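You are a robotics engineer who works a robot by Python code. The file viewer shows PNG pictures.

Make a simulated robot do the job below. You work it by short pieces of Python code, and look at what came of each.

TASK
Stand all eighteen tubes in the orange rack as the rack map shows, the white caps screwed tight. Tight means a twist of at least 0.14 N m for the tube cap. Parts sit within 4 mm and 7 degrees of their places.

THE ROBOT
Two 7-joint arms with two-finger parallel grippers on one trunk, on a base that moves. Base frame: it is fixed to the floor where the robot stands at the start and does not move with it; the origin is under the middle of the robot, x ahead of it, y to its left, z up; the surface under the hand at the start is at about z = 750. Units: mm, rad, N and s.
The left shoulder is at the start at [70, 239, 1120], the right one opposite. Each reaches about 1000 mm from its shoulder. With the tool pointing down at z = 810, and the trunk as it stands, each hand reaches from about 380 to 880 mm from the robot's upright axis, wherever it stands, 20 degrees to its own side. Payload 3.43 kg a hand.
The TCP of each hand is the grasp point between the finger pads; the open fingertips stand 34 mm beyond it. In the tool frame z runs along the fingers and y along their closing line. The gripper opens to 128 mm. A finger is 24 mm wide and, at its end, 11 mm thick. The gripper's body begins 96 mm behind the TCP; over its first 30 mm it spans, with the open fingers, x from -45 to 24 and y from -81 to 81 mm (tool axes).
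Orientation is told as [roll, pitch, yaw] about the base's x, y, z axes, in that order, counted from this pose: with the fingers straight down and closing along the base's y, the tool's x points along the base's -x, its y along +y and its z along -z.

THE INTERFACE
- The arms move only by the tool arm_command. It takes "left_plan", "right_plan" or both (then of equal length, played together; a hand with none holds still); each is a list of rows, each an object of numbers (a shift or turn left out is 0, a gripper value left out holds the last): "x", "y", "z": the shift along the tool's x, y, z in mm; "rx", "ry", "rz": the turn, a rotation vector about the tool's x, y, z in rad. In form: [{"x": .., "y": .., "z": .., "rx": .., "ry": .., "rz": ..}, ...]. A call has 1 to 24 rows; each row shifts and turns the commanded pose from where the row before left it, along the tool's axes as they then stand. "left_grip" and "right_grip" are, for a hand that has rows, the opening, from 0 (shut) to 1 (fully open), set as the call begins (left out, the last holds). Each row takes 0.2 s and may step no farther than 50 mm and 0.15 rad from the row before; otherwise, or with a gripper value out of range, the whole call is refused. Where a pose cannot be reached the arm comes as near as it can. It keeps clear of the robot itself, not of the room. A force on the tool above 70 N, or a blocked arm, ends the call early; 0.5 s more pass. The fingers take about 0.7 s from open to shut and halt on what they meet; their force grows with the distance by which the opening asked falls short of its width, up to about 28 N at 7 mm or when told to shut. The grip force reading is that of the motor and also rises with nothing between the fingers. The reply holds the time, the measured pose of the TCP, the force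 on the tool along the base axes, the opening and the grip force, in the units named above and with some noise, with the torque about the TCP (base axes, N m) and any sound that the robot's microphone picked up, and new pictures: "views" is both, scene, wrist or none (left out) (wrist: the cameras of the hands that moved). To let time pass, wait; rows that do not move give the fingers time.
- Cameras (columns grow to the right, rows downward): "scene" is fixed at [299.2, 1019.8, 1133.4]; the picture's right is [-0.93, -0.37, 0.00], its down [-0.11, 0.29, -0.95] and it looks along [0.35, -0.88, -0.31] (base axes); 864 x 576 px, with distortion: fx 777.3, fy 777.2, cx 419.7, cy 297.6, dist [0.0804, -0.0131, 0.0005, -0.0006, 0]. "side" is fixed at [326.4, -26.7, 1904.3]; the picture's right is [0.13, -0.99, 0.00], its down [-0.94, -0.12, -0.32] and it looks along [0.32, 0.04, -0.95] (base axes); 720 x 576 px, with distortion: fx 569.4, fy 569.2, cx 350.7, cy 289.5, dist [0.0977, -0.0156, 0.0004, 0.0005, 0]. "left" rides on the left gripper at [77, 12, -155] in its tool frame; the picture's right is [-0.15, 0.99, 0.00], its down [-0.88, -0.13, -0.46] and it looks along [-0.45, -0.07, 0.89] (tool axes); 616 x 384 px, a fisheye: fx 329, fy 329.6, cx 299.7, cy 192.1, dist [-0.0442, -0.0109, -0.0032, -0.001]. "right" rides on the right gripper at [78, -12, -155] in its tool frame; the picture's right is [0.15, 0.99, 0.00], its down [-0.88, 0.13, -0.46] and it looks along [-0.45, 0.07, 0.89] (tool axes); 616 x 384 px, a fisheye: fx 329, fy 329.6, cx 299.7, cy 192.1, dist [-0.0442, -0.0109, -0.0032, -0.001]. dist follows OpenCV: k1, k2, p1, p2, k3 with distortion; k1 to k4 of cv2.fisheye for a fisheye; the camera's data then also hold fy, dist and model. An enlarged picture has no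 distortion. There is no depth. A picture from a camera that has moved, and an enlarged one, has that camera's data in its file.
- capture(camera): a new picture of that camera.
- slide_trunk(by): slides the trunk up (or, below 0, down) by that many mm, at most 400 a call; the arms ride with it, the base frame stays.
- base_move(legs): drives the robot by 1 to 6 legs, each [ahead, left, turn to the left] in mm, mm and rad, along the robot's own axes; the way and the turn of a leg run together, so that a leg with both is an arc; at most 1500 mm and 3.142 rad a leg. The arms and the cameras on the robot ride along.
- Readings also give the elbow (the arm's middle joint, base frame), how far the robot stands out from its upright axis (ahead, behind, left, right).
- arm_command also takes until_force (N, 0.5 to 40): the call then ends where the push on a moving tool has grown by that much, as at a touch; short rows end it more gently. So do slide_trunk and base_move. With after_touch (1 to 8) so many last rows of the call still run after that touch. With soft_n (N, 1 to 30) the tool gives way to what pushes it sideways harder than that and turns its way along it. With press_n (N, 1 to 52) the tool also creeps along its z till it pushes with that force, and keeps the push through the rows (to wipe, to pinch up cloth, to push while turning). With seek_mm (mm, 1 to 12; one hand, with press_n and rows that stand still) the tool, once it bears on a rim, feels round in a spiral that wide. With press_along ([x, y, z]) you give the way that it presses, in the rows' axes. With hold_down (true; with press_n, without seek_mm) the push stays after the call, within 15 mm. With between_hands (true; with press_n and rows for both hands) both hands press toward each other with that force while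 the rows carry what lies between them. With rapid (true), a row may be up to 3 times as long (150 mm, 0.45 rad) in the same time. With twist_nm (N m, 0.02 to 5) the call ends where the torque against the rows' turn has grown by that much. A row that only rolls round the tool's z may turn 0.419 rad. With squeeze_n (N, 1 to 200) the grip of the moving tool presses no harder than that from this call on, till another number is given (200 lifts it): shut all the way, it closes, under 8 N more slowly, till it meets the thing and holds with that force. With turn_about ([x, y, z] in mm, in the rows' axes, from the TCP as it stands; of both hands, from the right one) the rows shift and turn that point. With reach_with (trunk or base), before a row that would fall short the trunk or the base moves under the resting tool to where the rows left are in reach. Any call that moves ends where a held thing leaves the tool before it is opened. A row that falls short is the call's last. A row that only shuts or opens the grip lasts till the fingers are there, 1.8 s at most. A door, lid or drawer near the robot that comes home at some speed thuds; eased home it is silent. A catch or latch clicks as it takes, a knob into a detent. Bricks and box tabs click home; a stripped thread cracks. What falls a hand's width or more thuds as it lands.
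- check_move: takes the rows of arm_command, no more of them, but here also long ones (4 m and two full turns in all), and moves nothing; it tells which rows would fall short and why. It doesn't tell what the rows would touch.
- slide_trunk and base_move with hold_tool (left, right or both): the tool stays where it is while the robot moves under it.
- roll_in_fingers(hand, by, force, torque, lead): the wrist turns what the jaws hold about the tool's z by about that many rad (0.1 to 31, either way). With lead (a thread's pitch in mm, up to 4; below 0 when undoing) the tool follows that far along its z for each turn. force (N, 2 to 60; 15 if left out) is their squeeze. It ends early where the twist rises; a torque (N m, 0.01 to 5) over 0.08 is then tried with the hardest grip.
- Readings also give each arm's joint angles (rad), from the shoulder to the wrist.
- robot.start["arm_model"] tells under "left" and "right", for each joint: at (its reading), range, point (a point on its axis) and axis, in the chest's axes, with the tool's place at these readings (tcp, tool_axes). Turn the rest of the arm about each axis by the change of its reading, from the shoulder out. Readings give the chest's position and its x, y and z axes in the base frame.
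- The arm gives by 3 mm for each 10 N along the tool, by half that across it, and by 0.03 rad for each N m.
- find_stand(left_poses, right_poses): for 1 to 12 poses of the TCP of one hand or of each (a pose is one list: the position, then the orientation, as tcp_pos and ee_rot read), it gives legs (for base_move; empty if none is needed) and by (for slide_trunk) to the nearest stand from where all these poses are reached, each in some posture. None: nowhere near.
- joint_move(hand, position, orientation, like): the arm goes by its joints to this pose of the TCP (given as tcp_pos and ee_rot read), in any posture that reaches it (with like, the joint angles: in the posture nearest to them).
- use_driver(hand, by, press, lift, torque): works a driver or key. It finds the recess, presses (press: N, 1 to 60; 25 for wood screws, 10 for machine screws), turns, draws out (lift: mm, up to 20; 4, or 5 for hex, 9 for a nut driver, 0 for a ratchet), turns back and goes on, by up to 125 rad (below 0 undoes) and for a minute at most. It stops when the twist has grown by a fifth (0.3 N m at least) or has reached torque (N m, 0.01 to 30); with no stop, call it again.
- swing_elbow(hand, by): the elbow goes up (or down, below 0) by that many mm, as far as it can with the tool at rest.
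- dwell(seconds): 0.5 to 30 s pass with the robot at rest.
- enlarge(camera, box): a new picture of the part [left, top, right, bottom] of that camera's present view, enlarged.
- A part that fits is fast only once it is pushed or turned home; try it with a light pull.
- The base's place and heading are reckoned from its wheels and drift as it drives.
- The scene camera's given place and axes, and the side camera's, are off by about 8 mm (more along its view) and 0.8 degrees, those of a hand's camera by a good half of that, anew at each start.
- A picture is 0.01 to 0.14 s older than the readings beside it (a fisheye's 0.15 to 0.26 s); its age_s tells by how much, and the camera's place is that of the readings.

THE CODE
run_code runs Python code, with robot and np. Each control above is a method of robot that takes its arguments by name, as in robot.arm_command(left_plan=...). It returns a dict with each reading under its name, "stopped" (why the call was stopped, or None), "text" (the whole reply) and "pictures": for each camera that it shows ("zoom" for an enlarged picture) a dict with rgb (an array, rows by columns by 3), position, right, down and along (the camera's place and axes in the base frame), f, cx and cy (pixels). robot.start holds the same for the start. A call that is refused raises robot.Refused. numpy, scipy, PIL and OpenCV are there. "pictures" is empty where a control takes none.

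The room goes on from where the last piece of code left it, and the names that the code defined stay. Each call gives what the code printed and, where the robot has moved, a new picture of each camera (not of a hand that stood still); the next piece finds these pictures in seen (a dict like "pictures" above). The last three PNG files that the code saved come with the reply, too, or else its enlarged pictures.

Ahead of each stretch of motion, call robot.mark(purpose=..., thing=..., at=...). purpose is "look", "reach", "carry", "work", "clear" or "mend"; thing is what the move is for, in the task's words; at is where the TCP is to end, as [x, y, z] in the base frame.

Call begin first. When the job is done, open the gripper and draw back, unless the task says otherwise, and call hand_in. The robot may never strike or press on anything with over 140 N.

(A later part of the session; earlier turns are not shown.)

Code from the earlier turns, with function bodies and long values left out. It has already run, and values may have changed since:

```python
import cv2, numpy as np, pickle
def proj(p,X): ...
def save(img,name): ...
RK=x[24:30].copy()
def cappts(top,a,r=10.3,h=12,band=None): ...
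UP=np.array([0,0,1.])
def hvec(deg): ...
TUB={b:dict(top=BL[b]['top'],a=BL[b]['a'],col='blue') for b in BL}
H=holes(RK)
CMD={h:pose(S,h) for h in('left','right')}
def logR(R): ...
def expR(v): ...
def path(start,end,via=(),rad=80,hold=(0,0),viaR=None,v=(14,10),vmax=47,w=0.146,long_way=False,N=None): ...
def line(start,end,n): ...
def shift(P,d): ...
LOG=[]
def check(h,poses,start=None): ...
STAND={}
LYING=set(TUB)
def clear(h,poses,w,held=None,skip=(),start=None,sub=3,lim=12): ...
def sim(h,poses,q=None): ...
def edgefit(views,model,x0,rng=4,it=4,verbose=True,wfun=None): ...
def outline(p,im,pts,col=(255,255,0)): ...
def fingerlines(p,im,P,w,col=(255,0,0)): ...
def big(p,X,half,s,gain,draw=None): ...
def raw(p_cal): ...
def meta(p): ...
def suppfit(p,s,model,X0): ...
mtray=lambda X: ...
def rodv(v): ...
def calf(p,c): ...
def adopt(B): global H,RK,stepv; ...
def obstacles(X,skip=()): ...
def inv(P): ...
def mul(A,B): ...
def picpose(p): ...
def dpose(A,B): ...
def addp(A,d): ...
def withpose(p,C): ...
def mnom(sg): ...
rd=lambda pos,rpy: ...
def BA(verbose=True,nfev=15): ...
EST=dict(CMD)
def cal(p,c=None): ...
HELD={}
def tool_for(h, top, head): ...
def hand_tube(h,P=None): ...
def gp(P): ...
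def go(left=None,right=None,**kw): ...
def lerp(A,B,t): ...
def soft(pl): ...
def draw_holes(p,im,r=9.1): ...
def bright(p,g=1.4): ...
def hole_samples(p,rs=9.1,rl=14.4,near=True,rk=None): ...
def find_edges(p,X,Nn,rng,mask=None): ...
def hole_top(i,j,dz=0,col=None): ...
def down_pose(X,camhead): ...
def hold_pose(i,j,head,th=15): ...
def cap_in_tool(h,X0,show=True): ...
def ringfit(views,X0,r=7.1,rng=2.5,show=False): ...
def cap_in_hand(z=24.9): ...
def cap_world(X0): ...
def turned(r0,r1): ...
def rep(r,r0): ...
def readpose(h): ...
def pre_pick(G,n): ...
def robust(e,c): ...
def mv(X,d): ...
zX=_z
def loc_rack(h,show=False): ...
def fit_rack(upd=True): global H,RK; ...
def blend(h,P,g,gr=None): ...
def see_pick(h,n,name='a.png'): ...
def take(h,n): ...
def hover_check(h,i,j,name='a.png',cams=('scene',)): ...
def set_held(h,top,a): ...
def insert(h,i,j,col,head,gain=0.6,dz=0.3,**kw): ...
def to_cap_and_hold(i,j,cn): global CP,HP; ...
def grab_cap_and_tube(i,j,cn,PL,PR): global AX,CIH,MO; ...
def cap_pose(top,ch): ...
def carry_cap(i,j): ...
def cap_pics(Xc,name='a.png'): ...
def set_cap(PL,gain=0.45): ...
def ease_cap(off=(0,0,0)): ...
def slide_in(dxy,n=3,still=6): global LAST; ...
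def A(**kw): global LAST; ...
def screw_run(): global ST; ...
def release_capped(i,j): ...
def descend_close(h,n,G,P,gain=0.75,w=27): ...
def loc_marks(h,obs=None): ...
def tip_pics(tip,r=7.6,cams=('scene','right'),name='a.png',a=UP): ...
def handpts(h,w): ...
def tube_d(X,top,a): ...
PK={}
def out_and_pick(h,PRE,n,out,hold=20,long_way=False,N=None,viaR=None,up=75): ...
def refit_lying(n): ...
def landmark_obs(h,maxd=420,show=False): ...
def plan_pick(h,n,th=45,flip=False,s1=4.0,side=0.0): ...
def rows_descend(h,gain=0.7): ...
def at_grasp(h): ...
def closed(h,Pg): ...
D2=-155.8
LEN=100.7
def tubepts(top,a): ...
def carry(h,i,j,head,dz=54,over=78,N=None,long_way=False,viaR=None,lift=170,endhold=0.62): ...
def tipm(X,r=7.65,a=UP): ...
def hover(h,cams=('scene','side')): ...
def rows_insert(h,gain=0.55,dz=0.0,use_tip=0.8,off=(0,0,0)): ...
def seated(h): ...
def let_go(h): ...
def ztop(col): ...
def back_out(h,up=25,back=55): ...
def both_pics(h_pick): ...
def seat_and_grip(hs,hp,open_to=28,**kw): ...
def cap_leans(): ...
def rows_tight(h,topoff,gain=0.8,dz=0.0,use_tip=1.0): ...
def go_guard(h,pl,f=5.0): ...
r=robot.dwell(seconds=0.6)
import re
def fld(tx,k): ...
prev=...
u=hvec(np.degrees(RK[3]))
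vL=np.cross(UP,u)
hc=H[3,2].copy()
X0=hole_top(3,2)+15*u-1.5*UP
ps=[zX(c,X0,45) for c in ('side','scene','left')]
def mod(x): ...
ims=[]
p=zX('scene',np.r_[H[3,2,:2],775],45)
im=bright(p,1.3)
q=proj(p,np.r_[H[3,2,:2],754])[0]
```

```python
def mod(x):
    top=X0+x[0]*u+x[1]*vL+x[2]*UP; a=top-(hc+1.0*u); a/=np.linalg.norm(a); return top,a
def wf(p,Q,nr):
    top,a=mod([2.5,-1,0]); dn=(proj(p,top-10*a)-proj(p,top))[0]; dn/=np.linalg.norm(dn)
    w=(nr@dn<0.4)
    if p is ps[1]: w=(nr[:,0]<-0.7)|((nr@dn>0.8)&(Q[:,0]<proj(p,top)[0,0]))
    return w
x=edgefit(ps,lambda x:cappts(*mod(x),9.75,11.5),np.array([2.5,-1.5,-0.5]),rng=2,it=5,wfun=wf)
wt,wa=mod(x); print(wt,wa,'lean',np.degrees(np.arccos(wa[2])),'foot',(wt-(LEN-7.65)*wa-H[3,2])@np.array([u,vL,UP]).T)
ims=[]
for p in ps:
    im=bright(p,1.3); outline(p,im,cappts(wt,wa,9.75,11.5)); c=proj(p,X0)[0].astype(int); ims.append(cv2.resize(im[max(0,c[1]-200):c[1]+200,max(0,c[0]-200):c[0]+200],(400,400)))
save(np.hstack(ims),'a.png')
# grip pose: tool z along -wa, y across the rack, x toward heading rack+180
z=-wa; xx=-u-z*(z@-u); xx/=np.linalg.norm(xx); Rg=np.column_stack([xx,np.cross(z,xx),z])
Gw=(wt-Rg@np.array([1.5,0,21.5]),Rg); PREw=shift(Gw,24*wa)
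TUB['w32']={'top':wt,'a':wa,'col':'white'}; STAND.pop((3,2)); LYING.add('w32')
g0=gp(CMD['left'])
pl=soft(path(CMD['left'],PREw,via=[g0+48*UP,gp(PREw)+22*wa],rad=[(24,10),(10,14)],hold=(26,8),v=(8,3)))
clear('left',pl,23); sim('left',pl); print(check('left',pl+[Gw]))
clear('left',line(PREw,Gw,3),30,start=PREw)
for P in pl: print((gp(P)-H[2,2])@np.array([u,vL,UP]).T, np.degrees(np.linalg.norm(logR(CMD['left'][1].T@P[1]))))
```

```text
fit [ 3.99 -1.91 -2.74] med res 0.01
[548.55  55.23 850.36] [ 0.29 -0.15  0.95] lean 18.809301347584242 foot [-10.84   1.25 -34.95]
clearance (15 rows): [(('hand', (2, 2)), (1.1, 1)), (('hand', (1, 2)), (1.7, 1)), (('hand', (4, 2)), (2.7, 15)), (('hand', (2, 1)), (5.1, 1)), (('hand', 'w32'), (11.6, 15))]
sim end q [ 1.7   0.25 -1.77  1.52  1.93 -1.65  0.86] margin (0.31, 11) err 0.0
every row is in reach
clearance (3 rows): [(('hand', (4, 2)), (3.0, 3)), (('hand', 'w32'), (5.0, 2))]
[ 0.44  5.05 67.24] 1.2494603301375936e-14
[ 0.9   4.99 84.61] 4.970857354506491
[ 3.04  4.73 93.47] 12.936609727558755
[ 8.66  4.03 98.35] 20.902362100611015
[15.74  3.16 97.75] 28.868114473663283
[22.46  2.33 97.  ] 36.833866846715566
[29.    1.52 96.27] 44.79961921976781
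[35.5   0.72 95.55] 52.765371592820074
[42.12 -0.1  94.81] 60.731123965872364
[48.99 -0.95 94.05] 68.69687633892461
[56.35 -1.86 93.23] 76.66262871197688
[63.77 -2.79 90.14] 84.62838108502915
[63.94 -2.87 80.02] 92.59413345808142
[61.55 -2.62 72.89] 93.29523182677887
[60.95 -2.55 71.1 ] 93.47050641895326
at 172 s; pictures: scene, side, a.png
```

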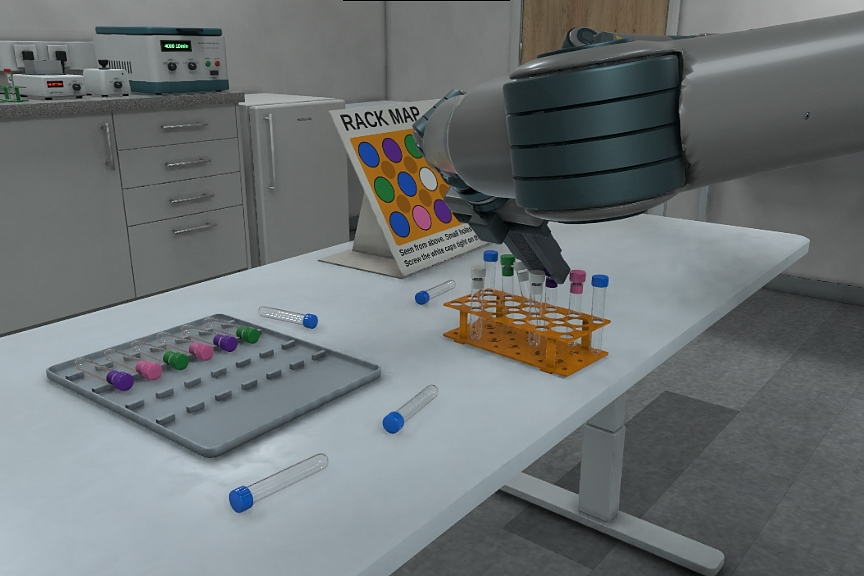

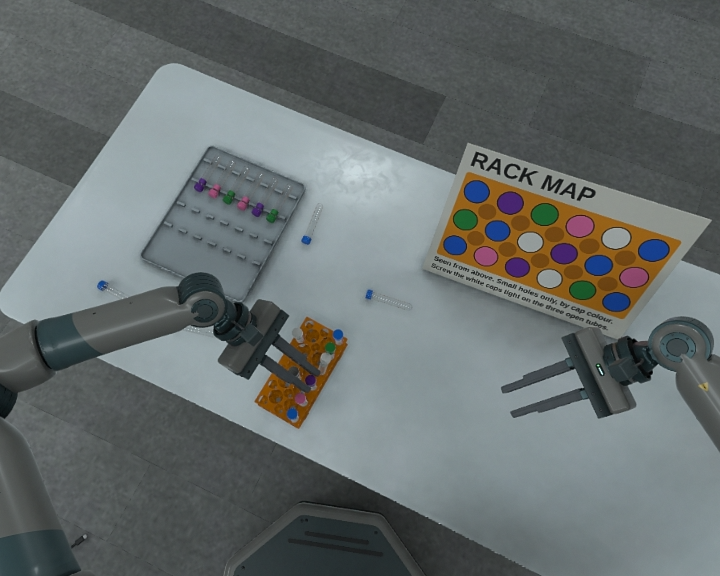

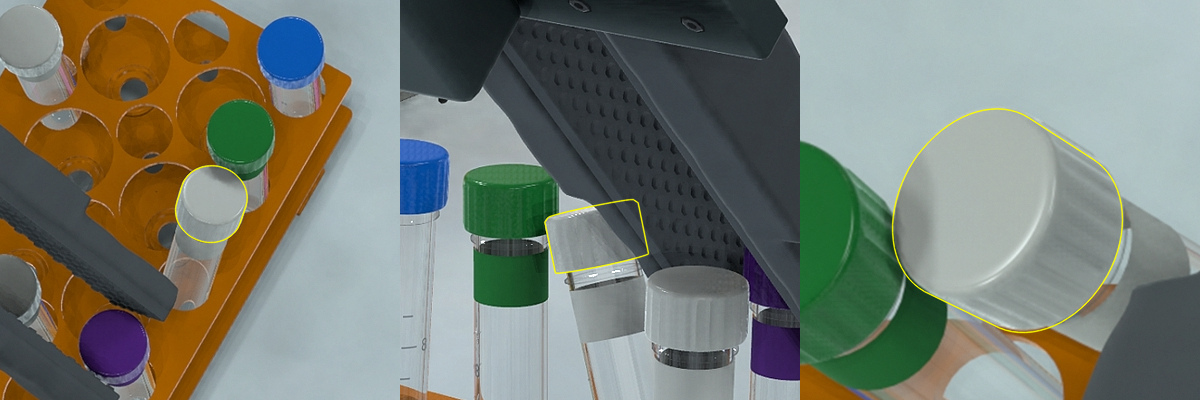

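```python
yy=np.cross(wa,u); yy/=np.linalg.norm(yy); zz=-UP-yy*(yy@-UP); zz/=np.linalg.norm(zz); xx=np.cross(yy,zz)
if xx@u>0: yy=-yy; xx=-xx
Rg=np.column_stack([xx,yy,zz]); print(Rg)
Gw=(wt-Rg@np.array([-0.5,0,20.0]),Rg); PREw=shift(Gw,-28*zz)
blend('left',EST['left'],0.5,0.3)
pl=soft(path(CMD['left'],PREw,via=[g0+44*UP,gp(PREw)+14*UP],rad=[(20,14),(14,10)],hold=(26,5),v=(8,3)))
clear('left',pl,23); sim('left',pl); print(check('left',pl+[Gw]))
clear('left',line(PREw,Gw,3),30,start=PREw)
robot.mark(purpose='mend',thing='leaning white tube',at=Gw[0].round(0).tolist())
go(left=pl)
EST['left']=loc_rack('left')
p=zX('left',wt,70); im=bright(p,1.3); outline(p,im,cappts(wt,wa,9.75,11.5)); fingerlines(p,im,EST['left'],24.3); save(im,'a.png')
print('top in tool',EST['left'][1].T@(wt-EST['left'][0]))
```

```text
[[-0.93  0.37  0.01]
 [ 0.37  0.93  0.03]
 [-0.    0.04 -1.  ]]
clearance (15 rows): [(('hand', (2, 2)), (0.7, 1)), (('hand', (1, 2)), (2.0, 1)), (('hand', (2, 1)), (5.0, 1)), (('hand', (4, 2)), (10.2, 15))]
sim end q [ 1.72  0.39 -1.72  1.87  1.66 -1.47  1.09] margin (0.51, 10) err 0.0
every row is in reach
clearance (3 rows): [(('hand', (4, 2)), (3.5, 3)), (('hand', 'w32'), (5.0, 2))]
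left t=175.9 n=15 err [ 0.34 -0.21  0.47] deg [0.03 0.05 0.13] F [0.0, 0.4, 0.3] w 22.7 g 0.0
["left joints allow a turn about the tool's z of: [4.014, -1.92]"]
loc left [-0.1  -0.99  0.24] [0.03 0.07 0.19] n 180 med 0.11 | read [ 0.04 -0.93 -0.62] [0.03 0.09 0.2 ]
top in tool [-0.31  0.95 48.27]
at 176 s; pictures: scene, left, side, a.png
```

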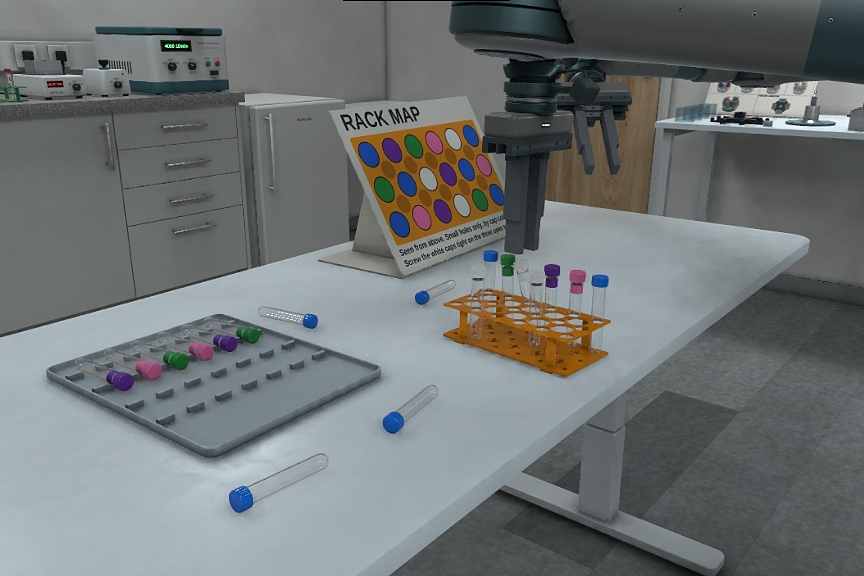

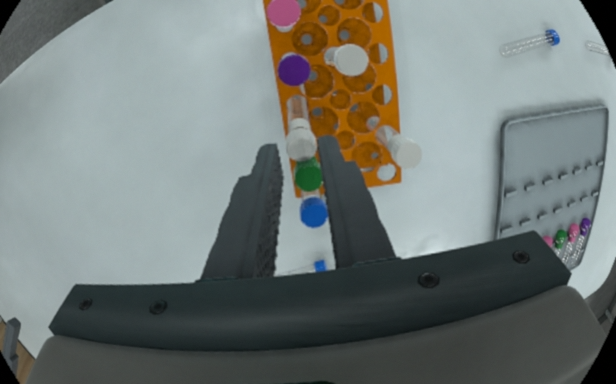

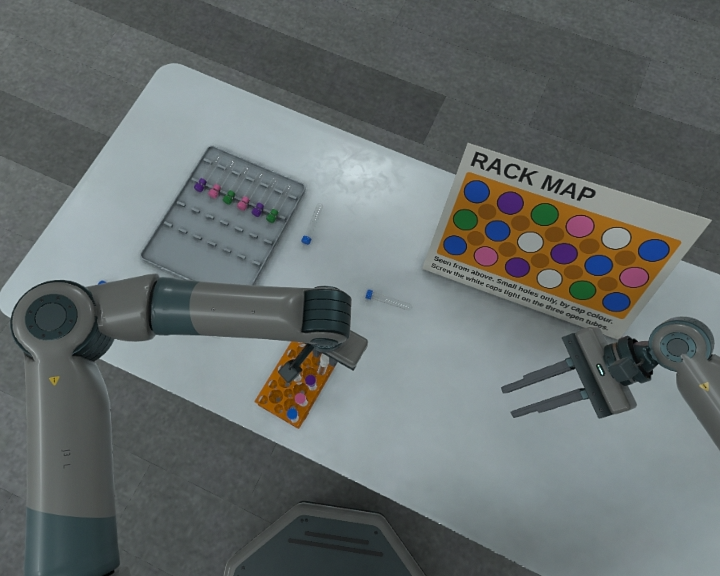

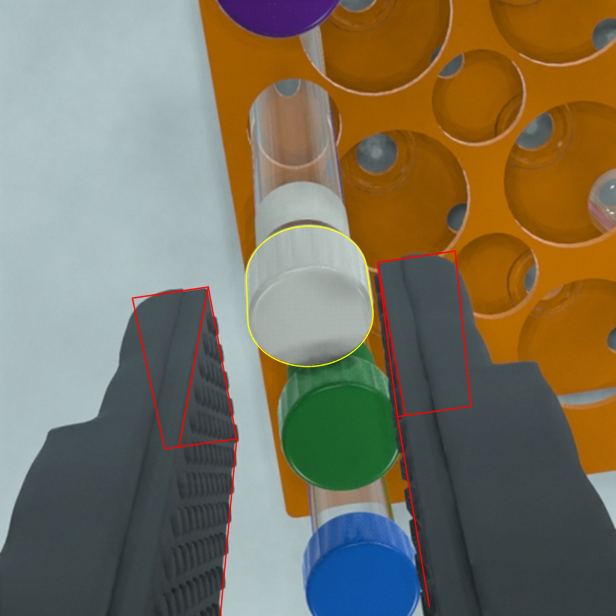

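```python
Gw=(wt-Rg@np.array([-2.5,0,20.0]),Rg)
blend('left',EST['left'],0.7,0.6)
pl=soft(line(CMD['left'],Gw,4)); clear('left',pl,30)
go(left=pl,lg=30)
EST['left']=loc_rack('left'); print('top in tool',EST['left'][1].T@(wt-EST['left'][0]))
e=dpose(EST['left'],Gw); print(e[:3])
if np.abs(e[:3]).max()<2.2:
    go(left=[CMD['left']],lg=0)
    EST['left']=loc_rack('left')
p=zX('left',wt,70); im=bright(p,1.3); outline(p,im,cappts(wt,wa,9.75,11.5)); save(im,'a.png')
p=zX('scene',wt-40*UP,65); im=bright(p,1.3); outline(p,im,cappts(wt,wa,9.75,11.5)); outline(p,im,tipm(wt-(LEN-7.65)*wa,a=wa)); save(im,'b.png')
```

```text
clearance (5 rows): [(('hand', (4, 2)), (3.4, 2)), (('hand', 'w32'), (4.7, 2))]
left t=177.2 n=5 err [0.63 0.02 0.16] deg [0.05 0.1  0.13] F [-0.1, 0.2, -0.7] w 29.6 g 0.0
["left joints allow a turn about the tool's z of: [4.014, -1.92]"]
loc left [ 0.84 -0.35 -0.3 ] [0.1  0.08 0.09] n 160 med 0.11 | read [ 0.59 -0.95 -1.33] [0.1  0.12 0.15]
top in tool [-1.63  0.   19.7 ]
[ 0.84 -0.35 -0.3 ]
left t=177.7 n=1 err [1.13 0.12 0.16] deg [ 0.11  0.26 -0.44] F [-0.3, -0.6, -0.7] w 18.9 g 28.1
["left joints allow a turn about the tool's z of: [4.014, -1.92]"]
loc left [ 0.95 -0.5  -0.81] [ 0.1   0.17 -0.38] n 168 med 0.09 | read [ 0.42 -0.41 -1.47] [ 0.14  0.26 -0.37]
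at 178 s; pictures: scene, left, side, a.png, b.png
```

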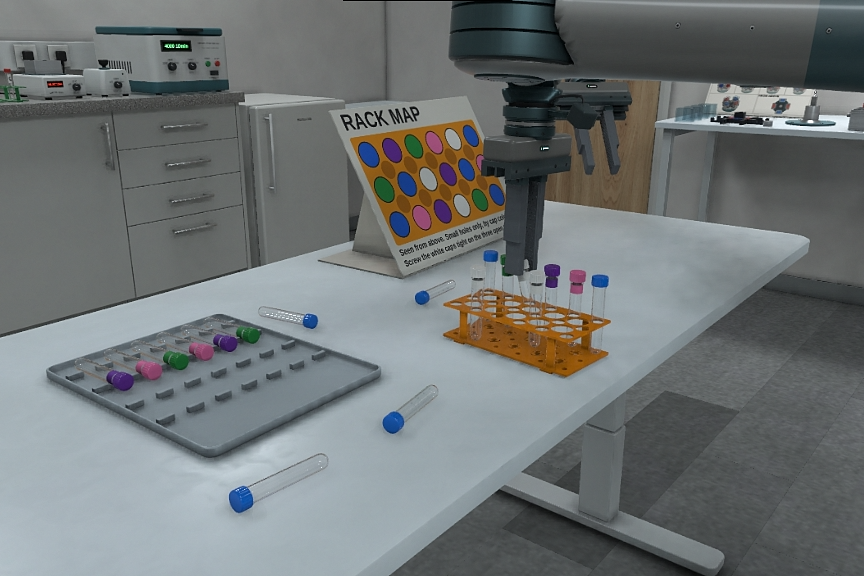

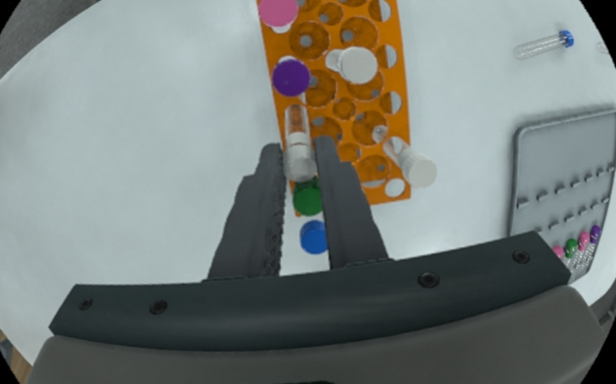

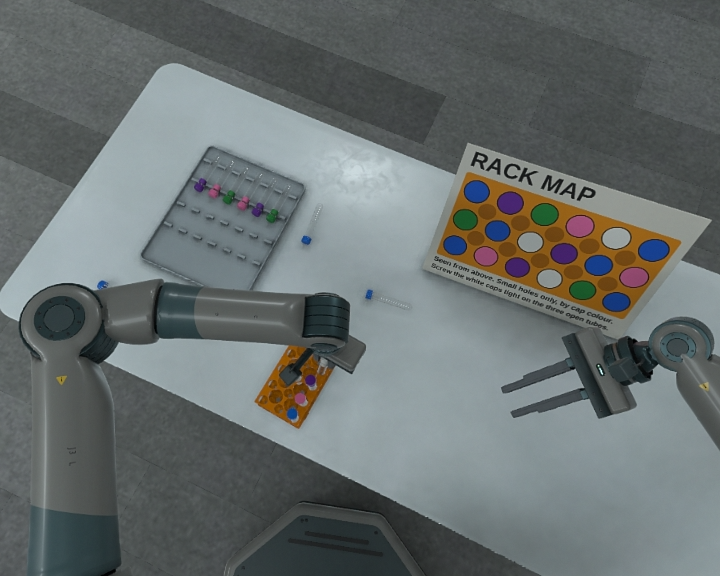

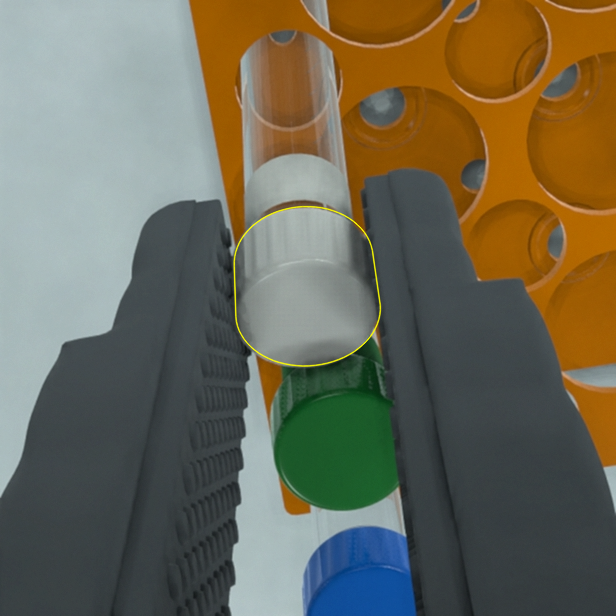

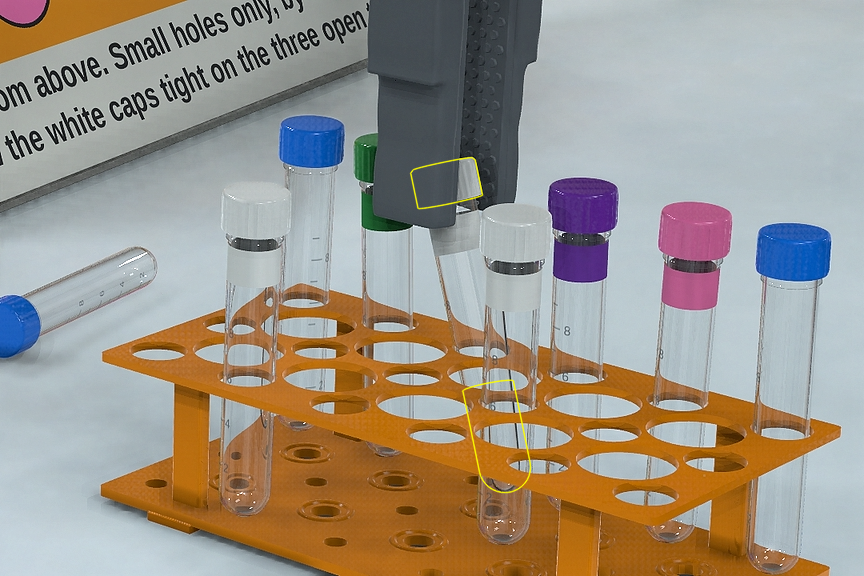

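```python
set_held('left',wt,wa); LYING.discard('w32'); blend('left',EST['left'],0.7,0.5)
Q=np.cross(wa,UP); ang=np.arcsin(np.linalg.norm(Q)); Q/=np.linalg.norm(Q); R0=EST['left'][1]; d0=np.linalg.norm(wt-(hc+u)); d1=854.6-hc[2]
def sw(s,lift):
    Rq=rodv(Q*ang*s); a=Rq@wa; top=hc+u*(1-s)+a*(d0+(d1-d0)*s+lift); R=Rq@R0; return (top-R@HELD['left'][0],R)
pl=[sw(s,l) for s,l in((0.06,1.5),(0.25,3.5),(0.5,4.5),(0.75,5),(0.94,5),(1,4),(1,1.5),(1,0))]
clear('left',pl,19,lim=9,skip=('rack',)); sim('left',pl); print(check('left',pl))
robot.mark(purpose='mend',thing='leaning white tube',at=pl[-1][0].round(0).tolist())
go(left=pl)
PK['left']=('w32',3,2,None)
seated('left')
top,a=hand_tube('left'); print(top,a)
p=zX('left',top,70); im=bright(p,1.3); outline(p,im,cappts(top,a,9.75,11.5)); save(im,'a.png')
p=zX('scene',top-50*UP,60); im=bright(p,1.3); outline(p,im,tipm(np.r_[H[3,2,:2],761.55])); save(im,'b.png')
```

```text
clearance (8 rows): [(('hand', (4, 2)), (-1.0, 1))]
sim end q [ 1.66  0.53 -1.75  2.21  1.23 -1.34  1.36] margin (0.31, 5) err 0.0
every row is in reach
left t=179.7 n=8 err [-0.23  1.84  0.98] deg [ 0.04  0.06 -0.14] F [-0.7, -0.6, -0.4] w 18.9 g 28.2
["left joints allow a turn about the tool's z of: [4.712, -1.745]"]
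rack shift ('side',) [-0.34  0.35] deg -0.19 n 111 med 0.19
loc left [0.03 0.55 1.07] [ 0.04  0.04 -0.09] n 120 med 0.11 | read [-0.15  0.72  0.27] [ 0.05  0.09 -0.02]
top - seat [0.43 0.12 1.07] F [-0.7, -0.6, -0.4] T [0.0, -0.01, 0.03]
[531.61  64.54 855.67] [ 0. -0.  1.]
at 180 s; pictures: scene, left, side, a.png, b.png
```

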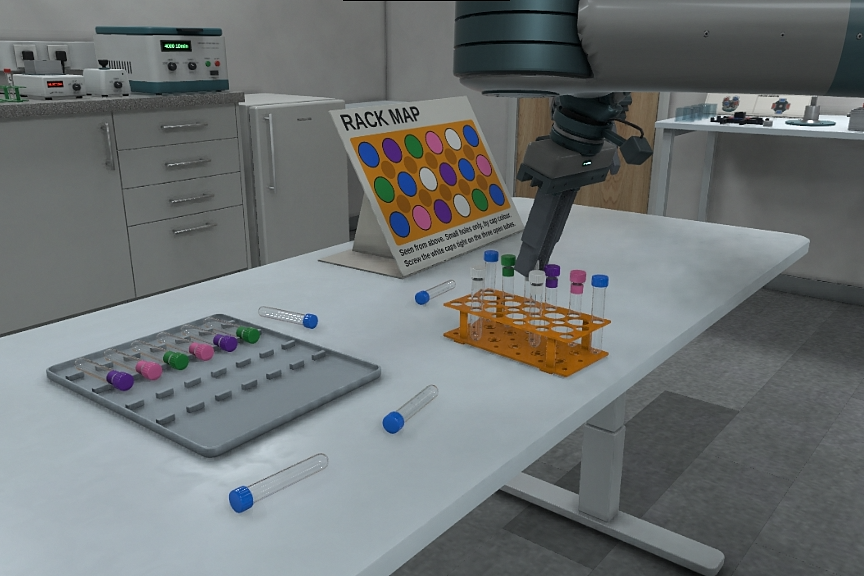

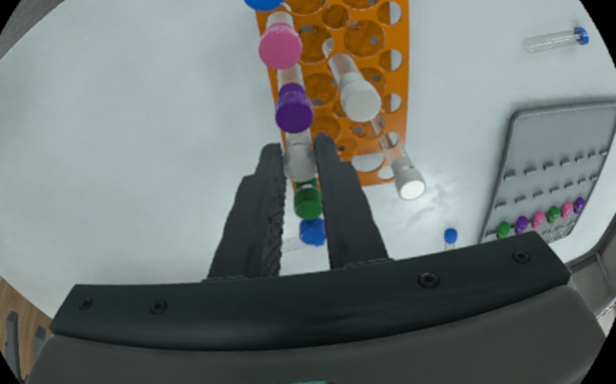

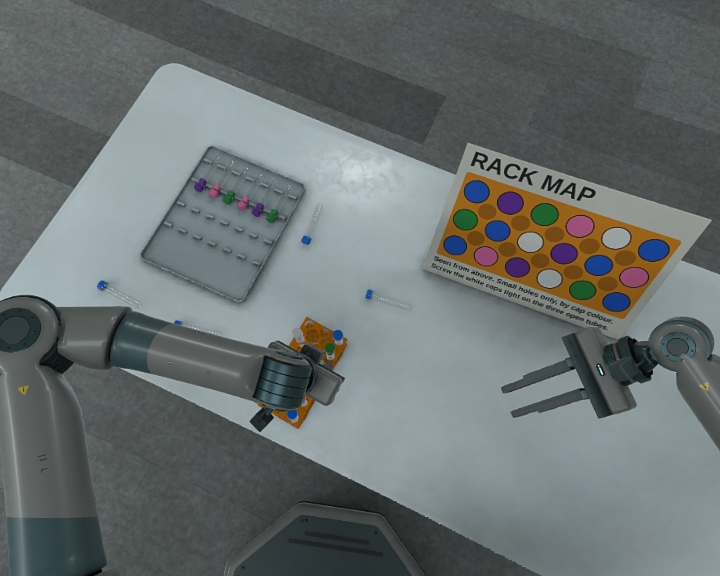

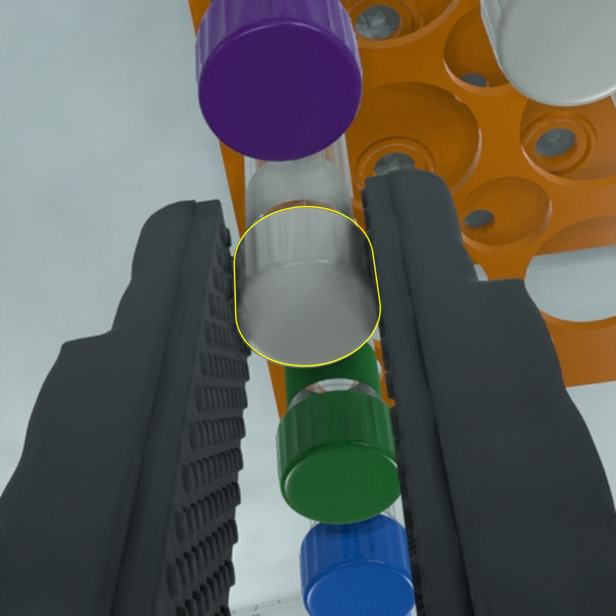

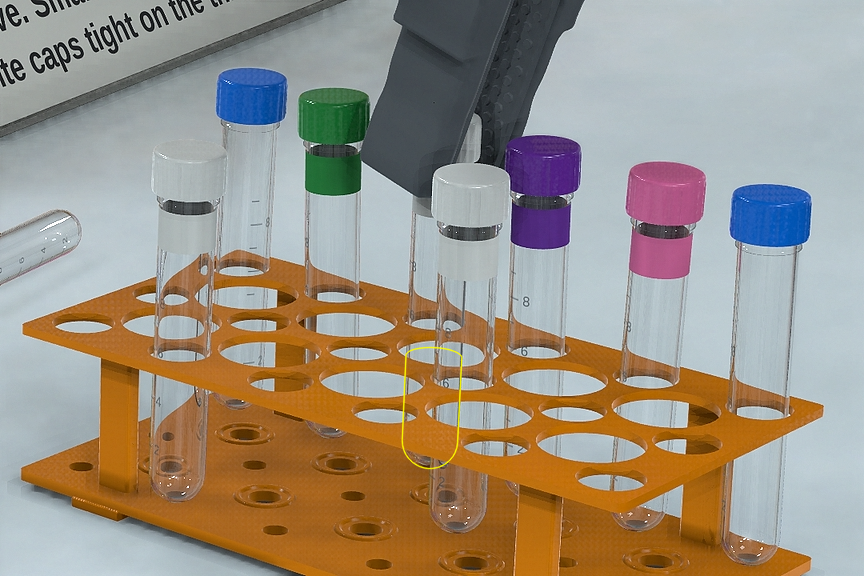

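```python
robot.mark(purpose='clear',thing='white tube',at=CMD['left'][0].round(0).tolist())
r=go(left=[shift(CMD['left'],[0,0,-0.6])],lg=25.0,views='wrist'); let_go('left')
def gapshots(r,n=3):
    L=[r['pictures']['left']]+[robot.capture(camera='left')['pictures']['left'] for _ in range(n)]
    print([p.get('age_s') for p in L])
    save(np.hstack([cv2.resize(p['rgb'][110:210,240:360],(360,300),interpolation=cv2.INTER_CUBIC) for p in L]),'gap.png')
gapshots(r)
```

```text
left t=180.3 n=1 err [0.66 1.27 1.45] deg [-0.25  0.1  -0.09] F [0.4, -0.1, -0.2] w 24.7 g 0.1
["left joints allow a turn about the tool's z of: [4.712, -1.745]"]
[0.244, 0.244, 0.244, 0.244]
at 180 s; pictures: scene, left, side, gap.png
```

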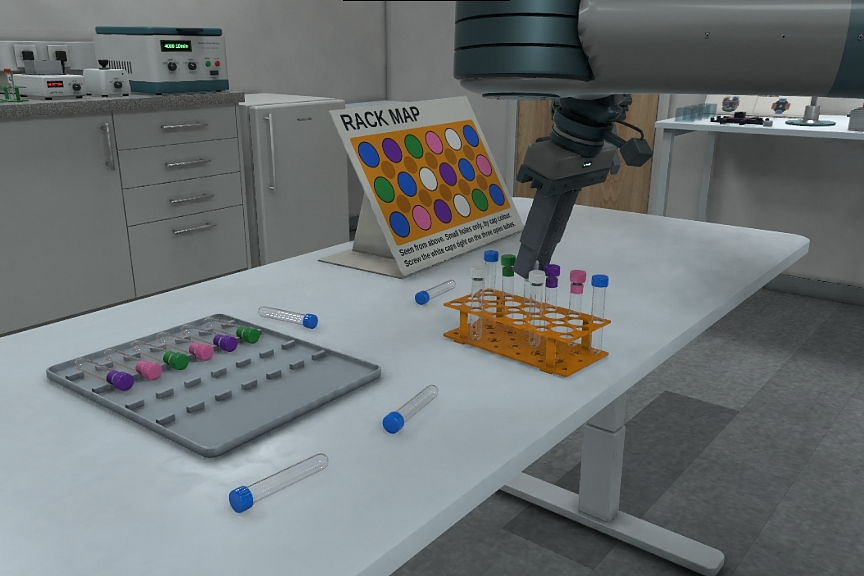

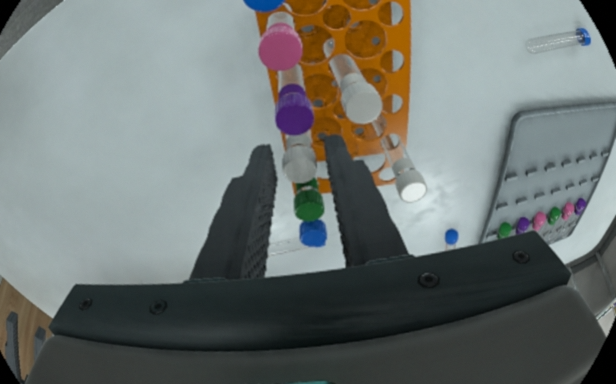

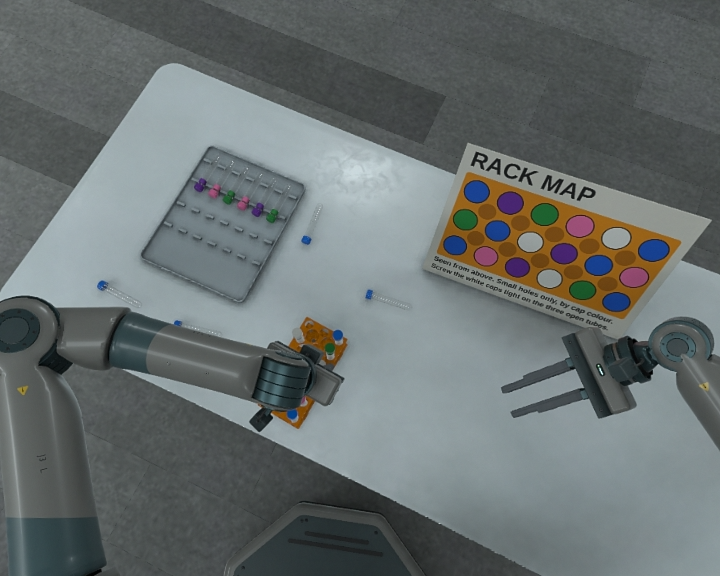

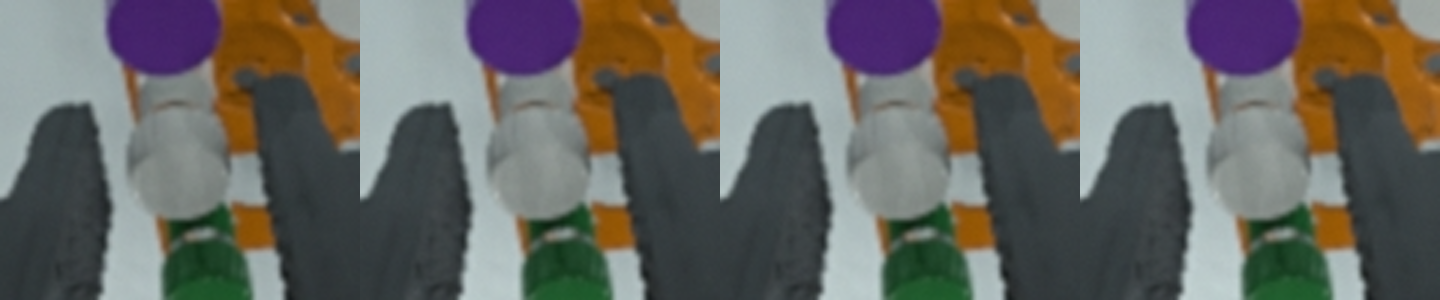

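```python
n='t05'
EST['left']=loc_rack('left'); blend('left',EST['left'],0.4,0.3)
G,PRE=plan_pick('left',n,th=45,side=-0.8)
pl=out_and_pick('left',PRE,n,48*UP-8*CMD['left'][1][:,2],hold=24,up=60)
clear('left',pl,24.7); sim('left',pl); print(check('left',pl+[G]))
robot.mark(purpose='reach',thing='green tube',at=G[0].round(0).tolist())
go(left=pl)
EST['left']=loc_marks('left'); see_pick('left',n)
fit_rack(); cl=cap_leans()
```

```text
loc left [-0.26  0.24  0.37] [-0.2   0.01 -0.09] n 113 med 0.07 | read [-0.14  0.38  0.43] [-0.29  0.01 -0.02]
clearance (13 rows): [(('hand', (3, 2)), (2.2, 1)), (('hand', 't05'), (11.9, 13))]
sim end q [ 1.41  0.7  -1.69  1.45  0.96 -0.7   0.76] margin (0.3, 0) err 0.0
every row is in reach
left t=183.5 n=13 err [0.33 2.05 2.57] deg [ 0.29 -0.18  0.12] F [0.1, 0.0, 0.7] w 24.7 g 0.1
["left joints allow a turn about the tool's z of: [4.538, -3.665]"]
marks left 7 [0.24 1.95 1.37] [ 0.21 -0.15  0.18] max res 1.3 | read [0.07 1.88 0.91] [ 0.21 -0.15  0.19]
tube top in tool [16.97 -1.42 51.36]
rack shift ('side',) [-0.02 -0.29] deg 0.27 n 449 med 0.21
cap offsets (along rack, to left): {(4, 0): [-2.3, 1.0], (2, 1): [-0.9, 2.5], (4, 2): [2.6, 0.4], (0, 2): [2.1, -1.6], (1, 2): [-2.4, 0.5], (5, 2): [-2.4, 0.0], (2, 2): [1.0, 1.3], (3, 2): [1.0, -0.7]}
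at 183 s; pictures: scene, left, side, a.png, leans.png
```

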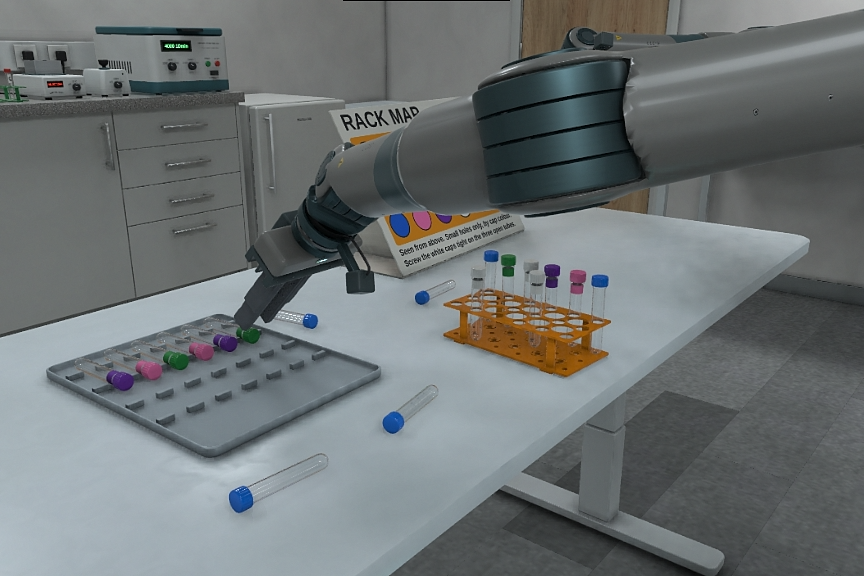

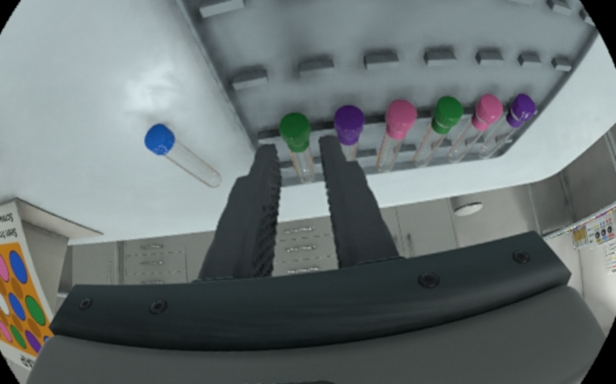

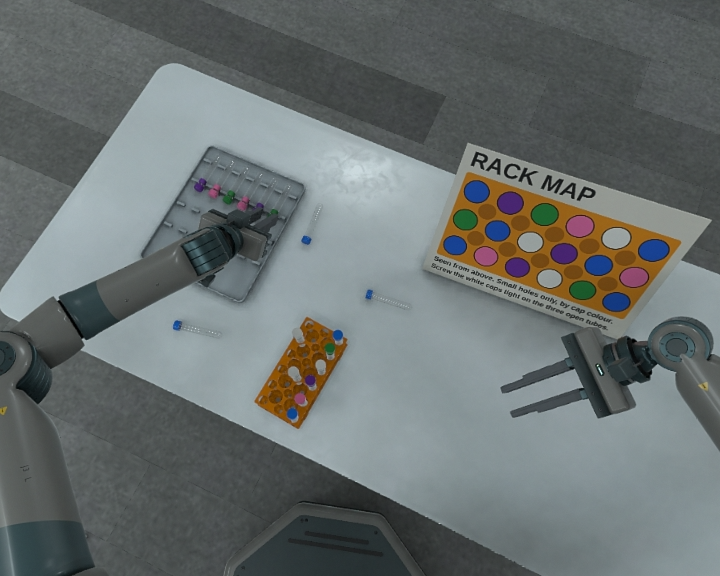

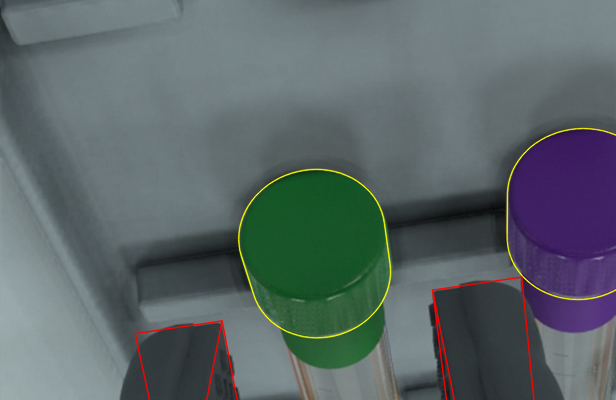

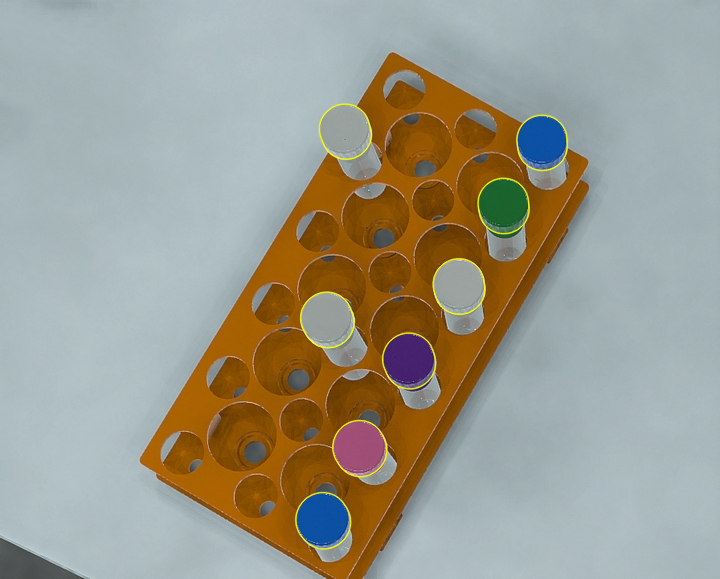

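```python
go(left=rows_descend('left',0.6))
rows,Pg=at_grasp('left')
r=go(left=rows,lg=14.0,views='wrist')
save(closed('left',Pg),'a.png')
gapshots(r,0)
pl=carry('left',0,1,D2)
```

```text
clearance (4 rows): [(('hand', 't05'), (1.6, 4)), (('hand', 'tray'), (2.0, 4)), (('hand', 't04'), (2.6, 2))]
left t=184.7 n=4 err [-1.14  0.65  1.62] deg [-0.09 -0.3   0.14] F [0.3, 0.7, -0.3] w 24.7 g 0.1
["left joints allow a turn about the tool's z of: [4.538, -3.665]"]
marks left 6 [-0.57 -0.15  1.92] [-0.19 -0.36  0.18] max res 1.3 | read [-1.6  -1.14  0.86] [-0.19 -0.36  0.16]
at grasp: err world [-0.57 -0.15  1.92] tool [-0.97 -0.31 -1.74]
left t=185.6 n=1 err [-0.14 -1.15  0.02] deg [-0.09 -0.3   0.14] F [-0.3, -0.1, 0.6] w 18.8 g 16.1
["left joints allow a turn about the tool's z of: [4.538, -3.665]"]
marks left 5 [ 0.38 -0.16  0.1 ] [-0.13 -0.14  0.07] max res 1.7 | read [ 0.01 -1.12 -0.81] [-0.13 -0.14  0.06]
before centring [10.16  0.95 26.1 ] [ 0.7   0.   -0.71]
cap in the wrist picture: across [-0.85 -0.05] -> [ 9.35  0.   25.83]
[0.225]
clearance (17 rows): [(('hand', 't04'), (5.8, 1)), (('tube', 'rack'), (10.2, 17))]
sim end q [ 1.63  0.68 -1.75  1.72  2.37 -1.55  1.39] margin (0.31, 10) err 0.0
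every row is in reach
at 186 s; pictures: scene, left, side, a.png, gap.png
```

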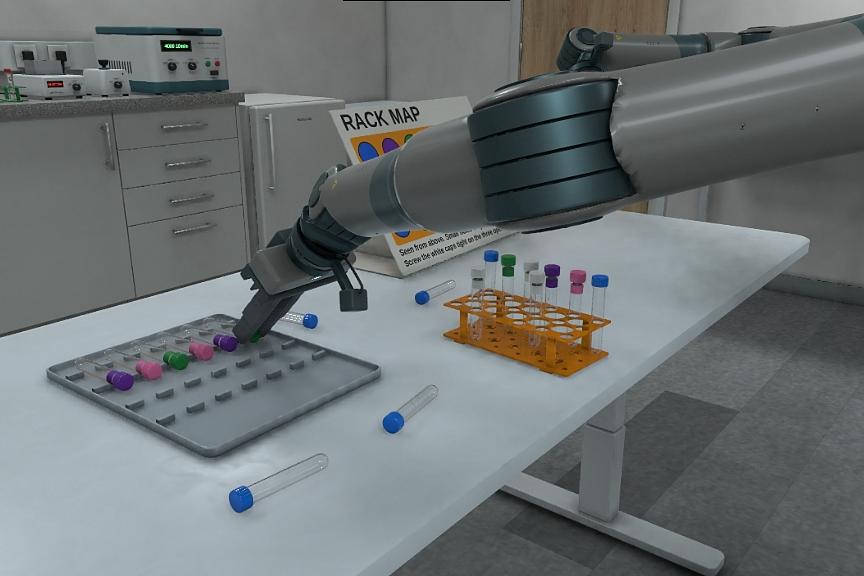

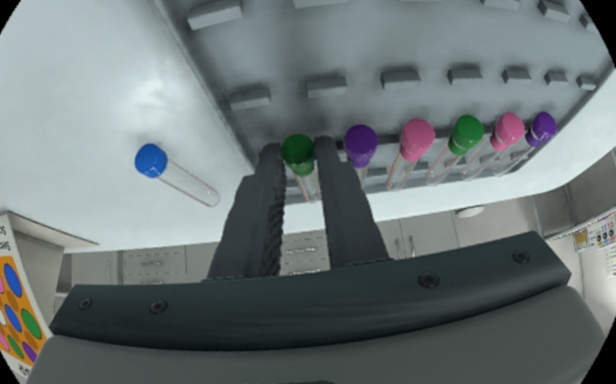

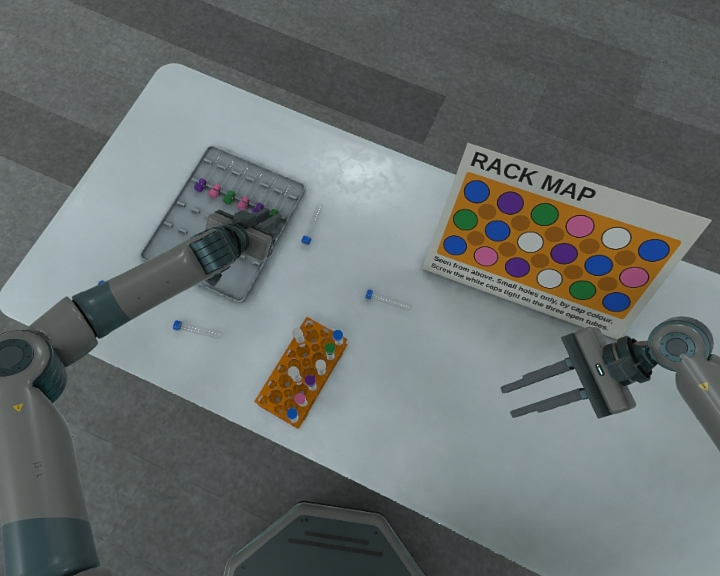

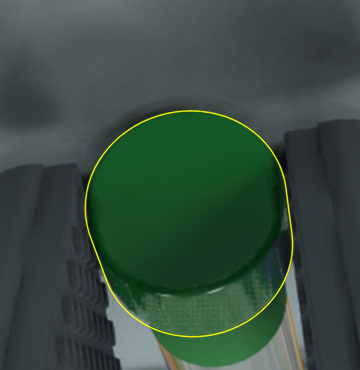

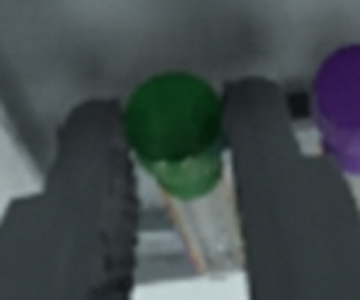

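```python
robot.mark(purpose='carry',thing='green tube',at=(pl[-1][0]-54*UP).round(0).tolist())
go(left=pl); hover('left')
```

```text
left t=189.4 n=17 err [0.17 0.55 1.04] deg [ 0.02 -0.05 -0.02] F [-0.1, -0.1, 0.1] w 18.8 g 16.9
["left joints allow a turn about the tool's z of: [4.712, -2.094]"]
rack shift ('side',) [-0.17 -0.1 ] deg 0.02 n 329 med 0.22
loc left [-1.65 -1.02  0.25] [ 0.02 -0.01  0.01] n 40 med 0.14 | read [-0.44 -0.17 -0.11] [ 0.09 -0.1   0.03]
top - hole [-1.58 -1.08] tip - hole: model [-1.56 -1.04] seen [-3.44  0.04] in-hand shift [-1.28  1.75]
at 189 s; pictures: scene, left, side, hov.png
```

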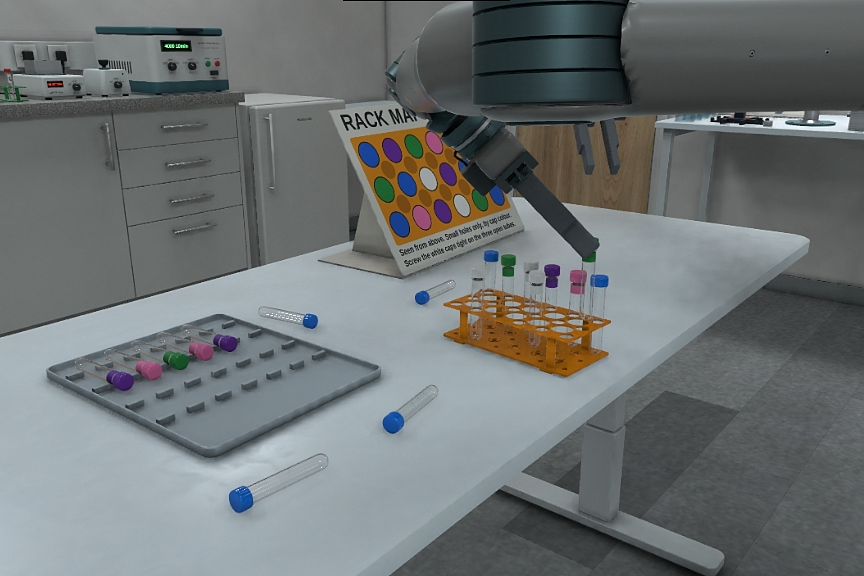

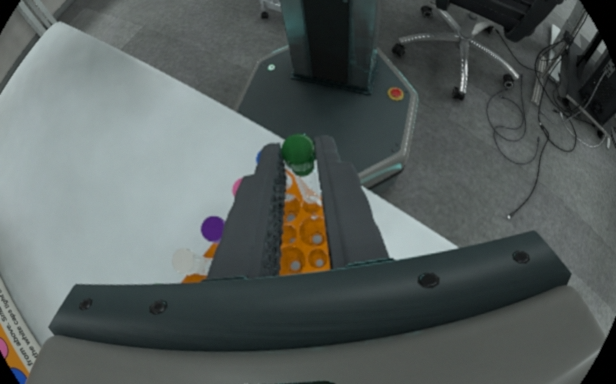

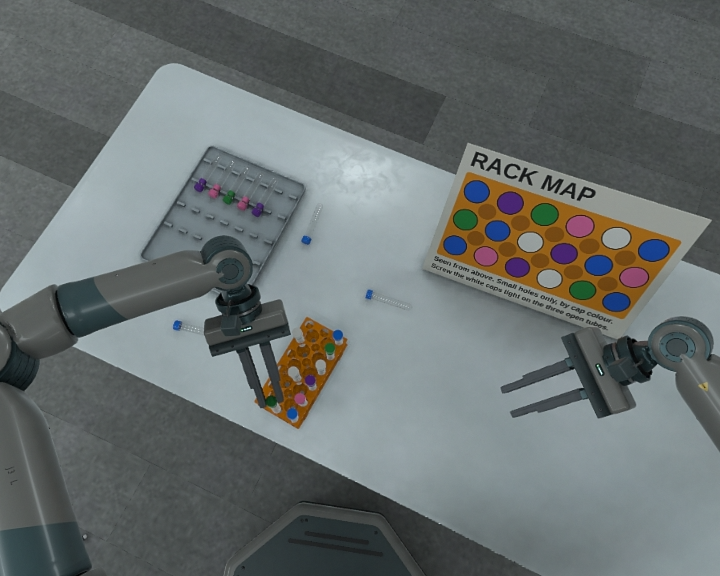

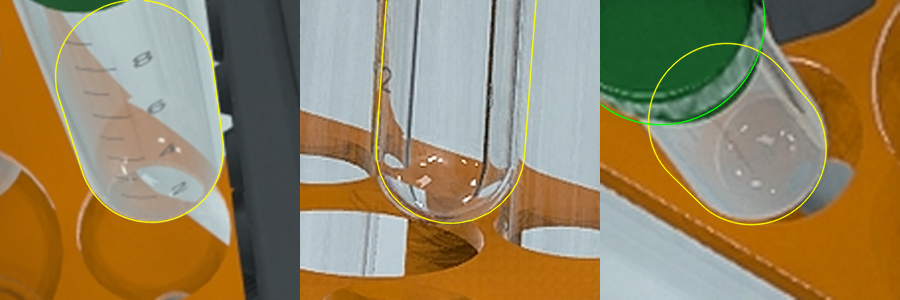

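```python
go(left=rows_insert('left',gain=0.7,use_tip=1.0)); seated('left')
robot.mark(purpose='clear',thing='green tube',at=CMD['left'][0].round(0).tolist())
r=go(left=[CMD['left']],lg=23.0,views='wrist'); let_go('left'); gapshots(r,0)
```

```text
clearance (7 rows): [(('hand', (0, 2)), (6.5, 6))]
left t=191.4 n=7 err [-0.03  1.9   1.8 ] deg [0.08 0.03 0.04] F [-0.7, 0.2, 0.8] w 18.8 g 16.8
["left joints allow a turn about the tool's z of: [4.538, -2.094]"]
rack shift ('side',) [0.12 0.12] deg -0.17 n 303 med 0.22
loc left [0.79 1.28 0.46] [0.14 0.02 0.02] n 27 med 0.10 | read [0.94 1.19 0.55] [0.19 0.02 0.03]
top - seat [0.45 0.76 0.44] F [-0.7, 0.2, 0.8] T [-0.03, 0.09, 0.0]
left t=192.0 n=1 err [-0.56  1.41  1.86] deg [ 0.15  0.07 -0.08] F [-0.1, 0.6, -0.5] w 22.9 g 0.0
["left joints allow a turn about the tool's z of: [4.538, -2.094]"]
[0.235]
at 192 s; pictures: scene, left, side, gap.png
```

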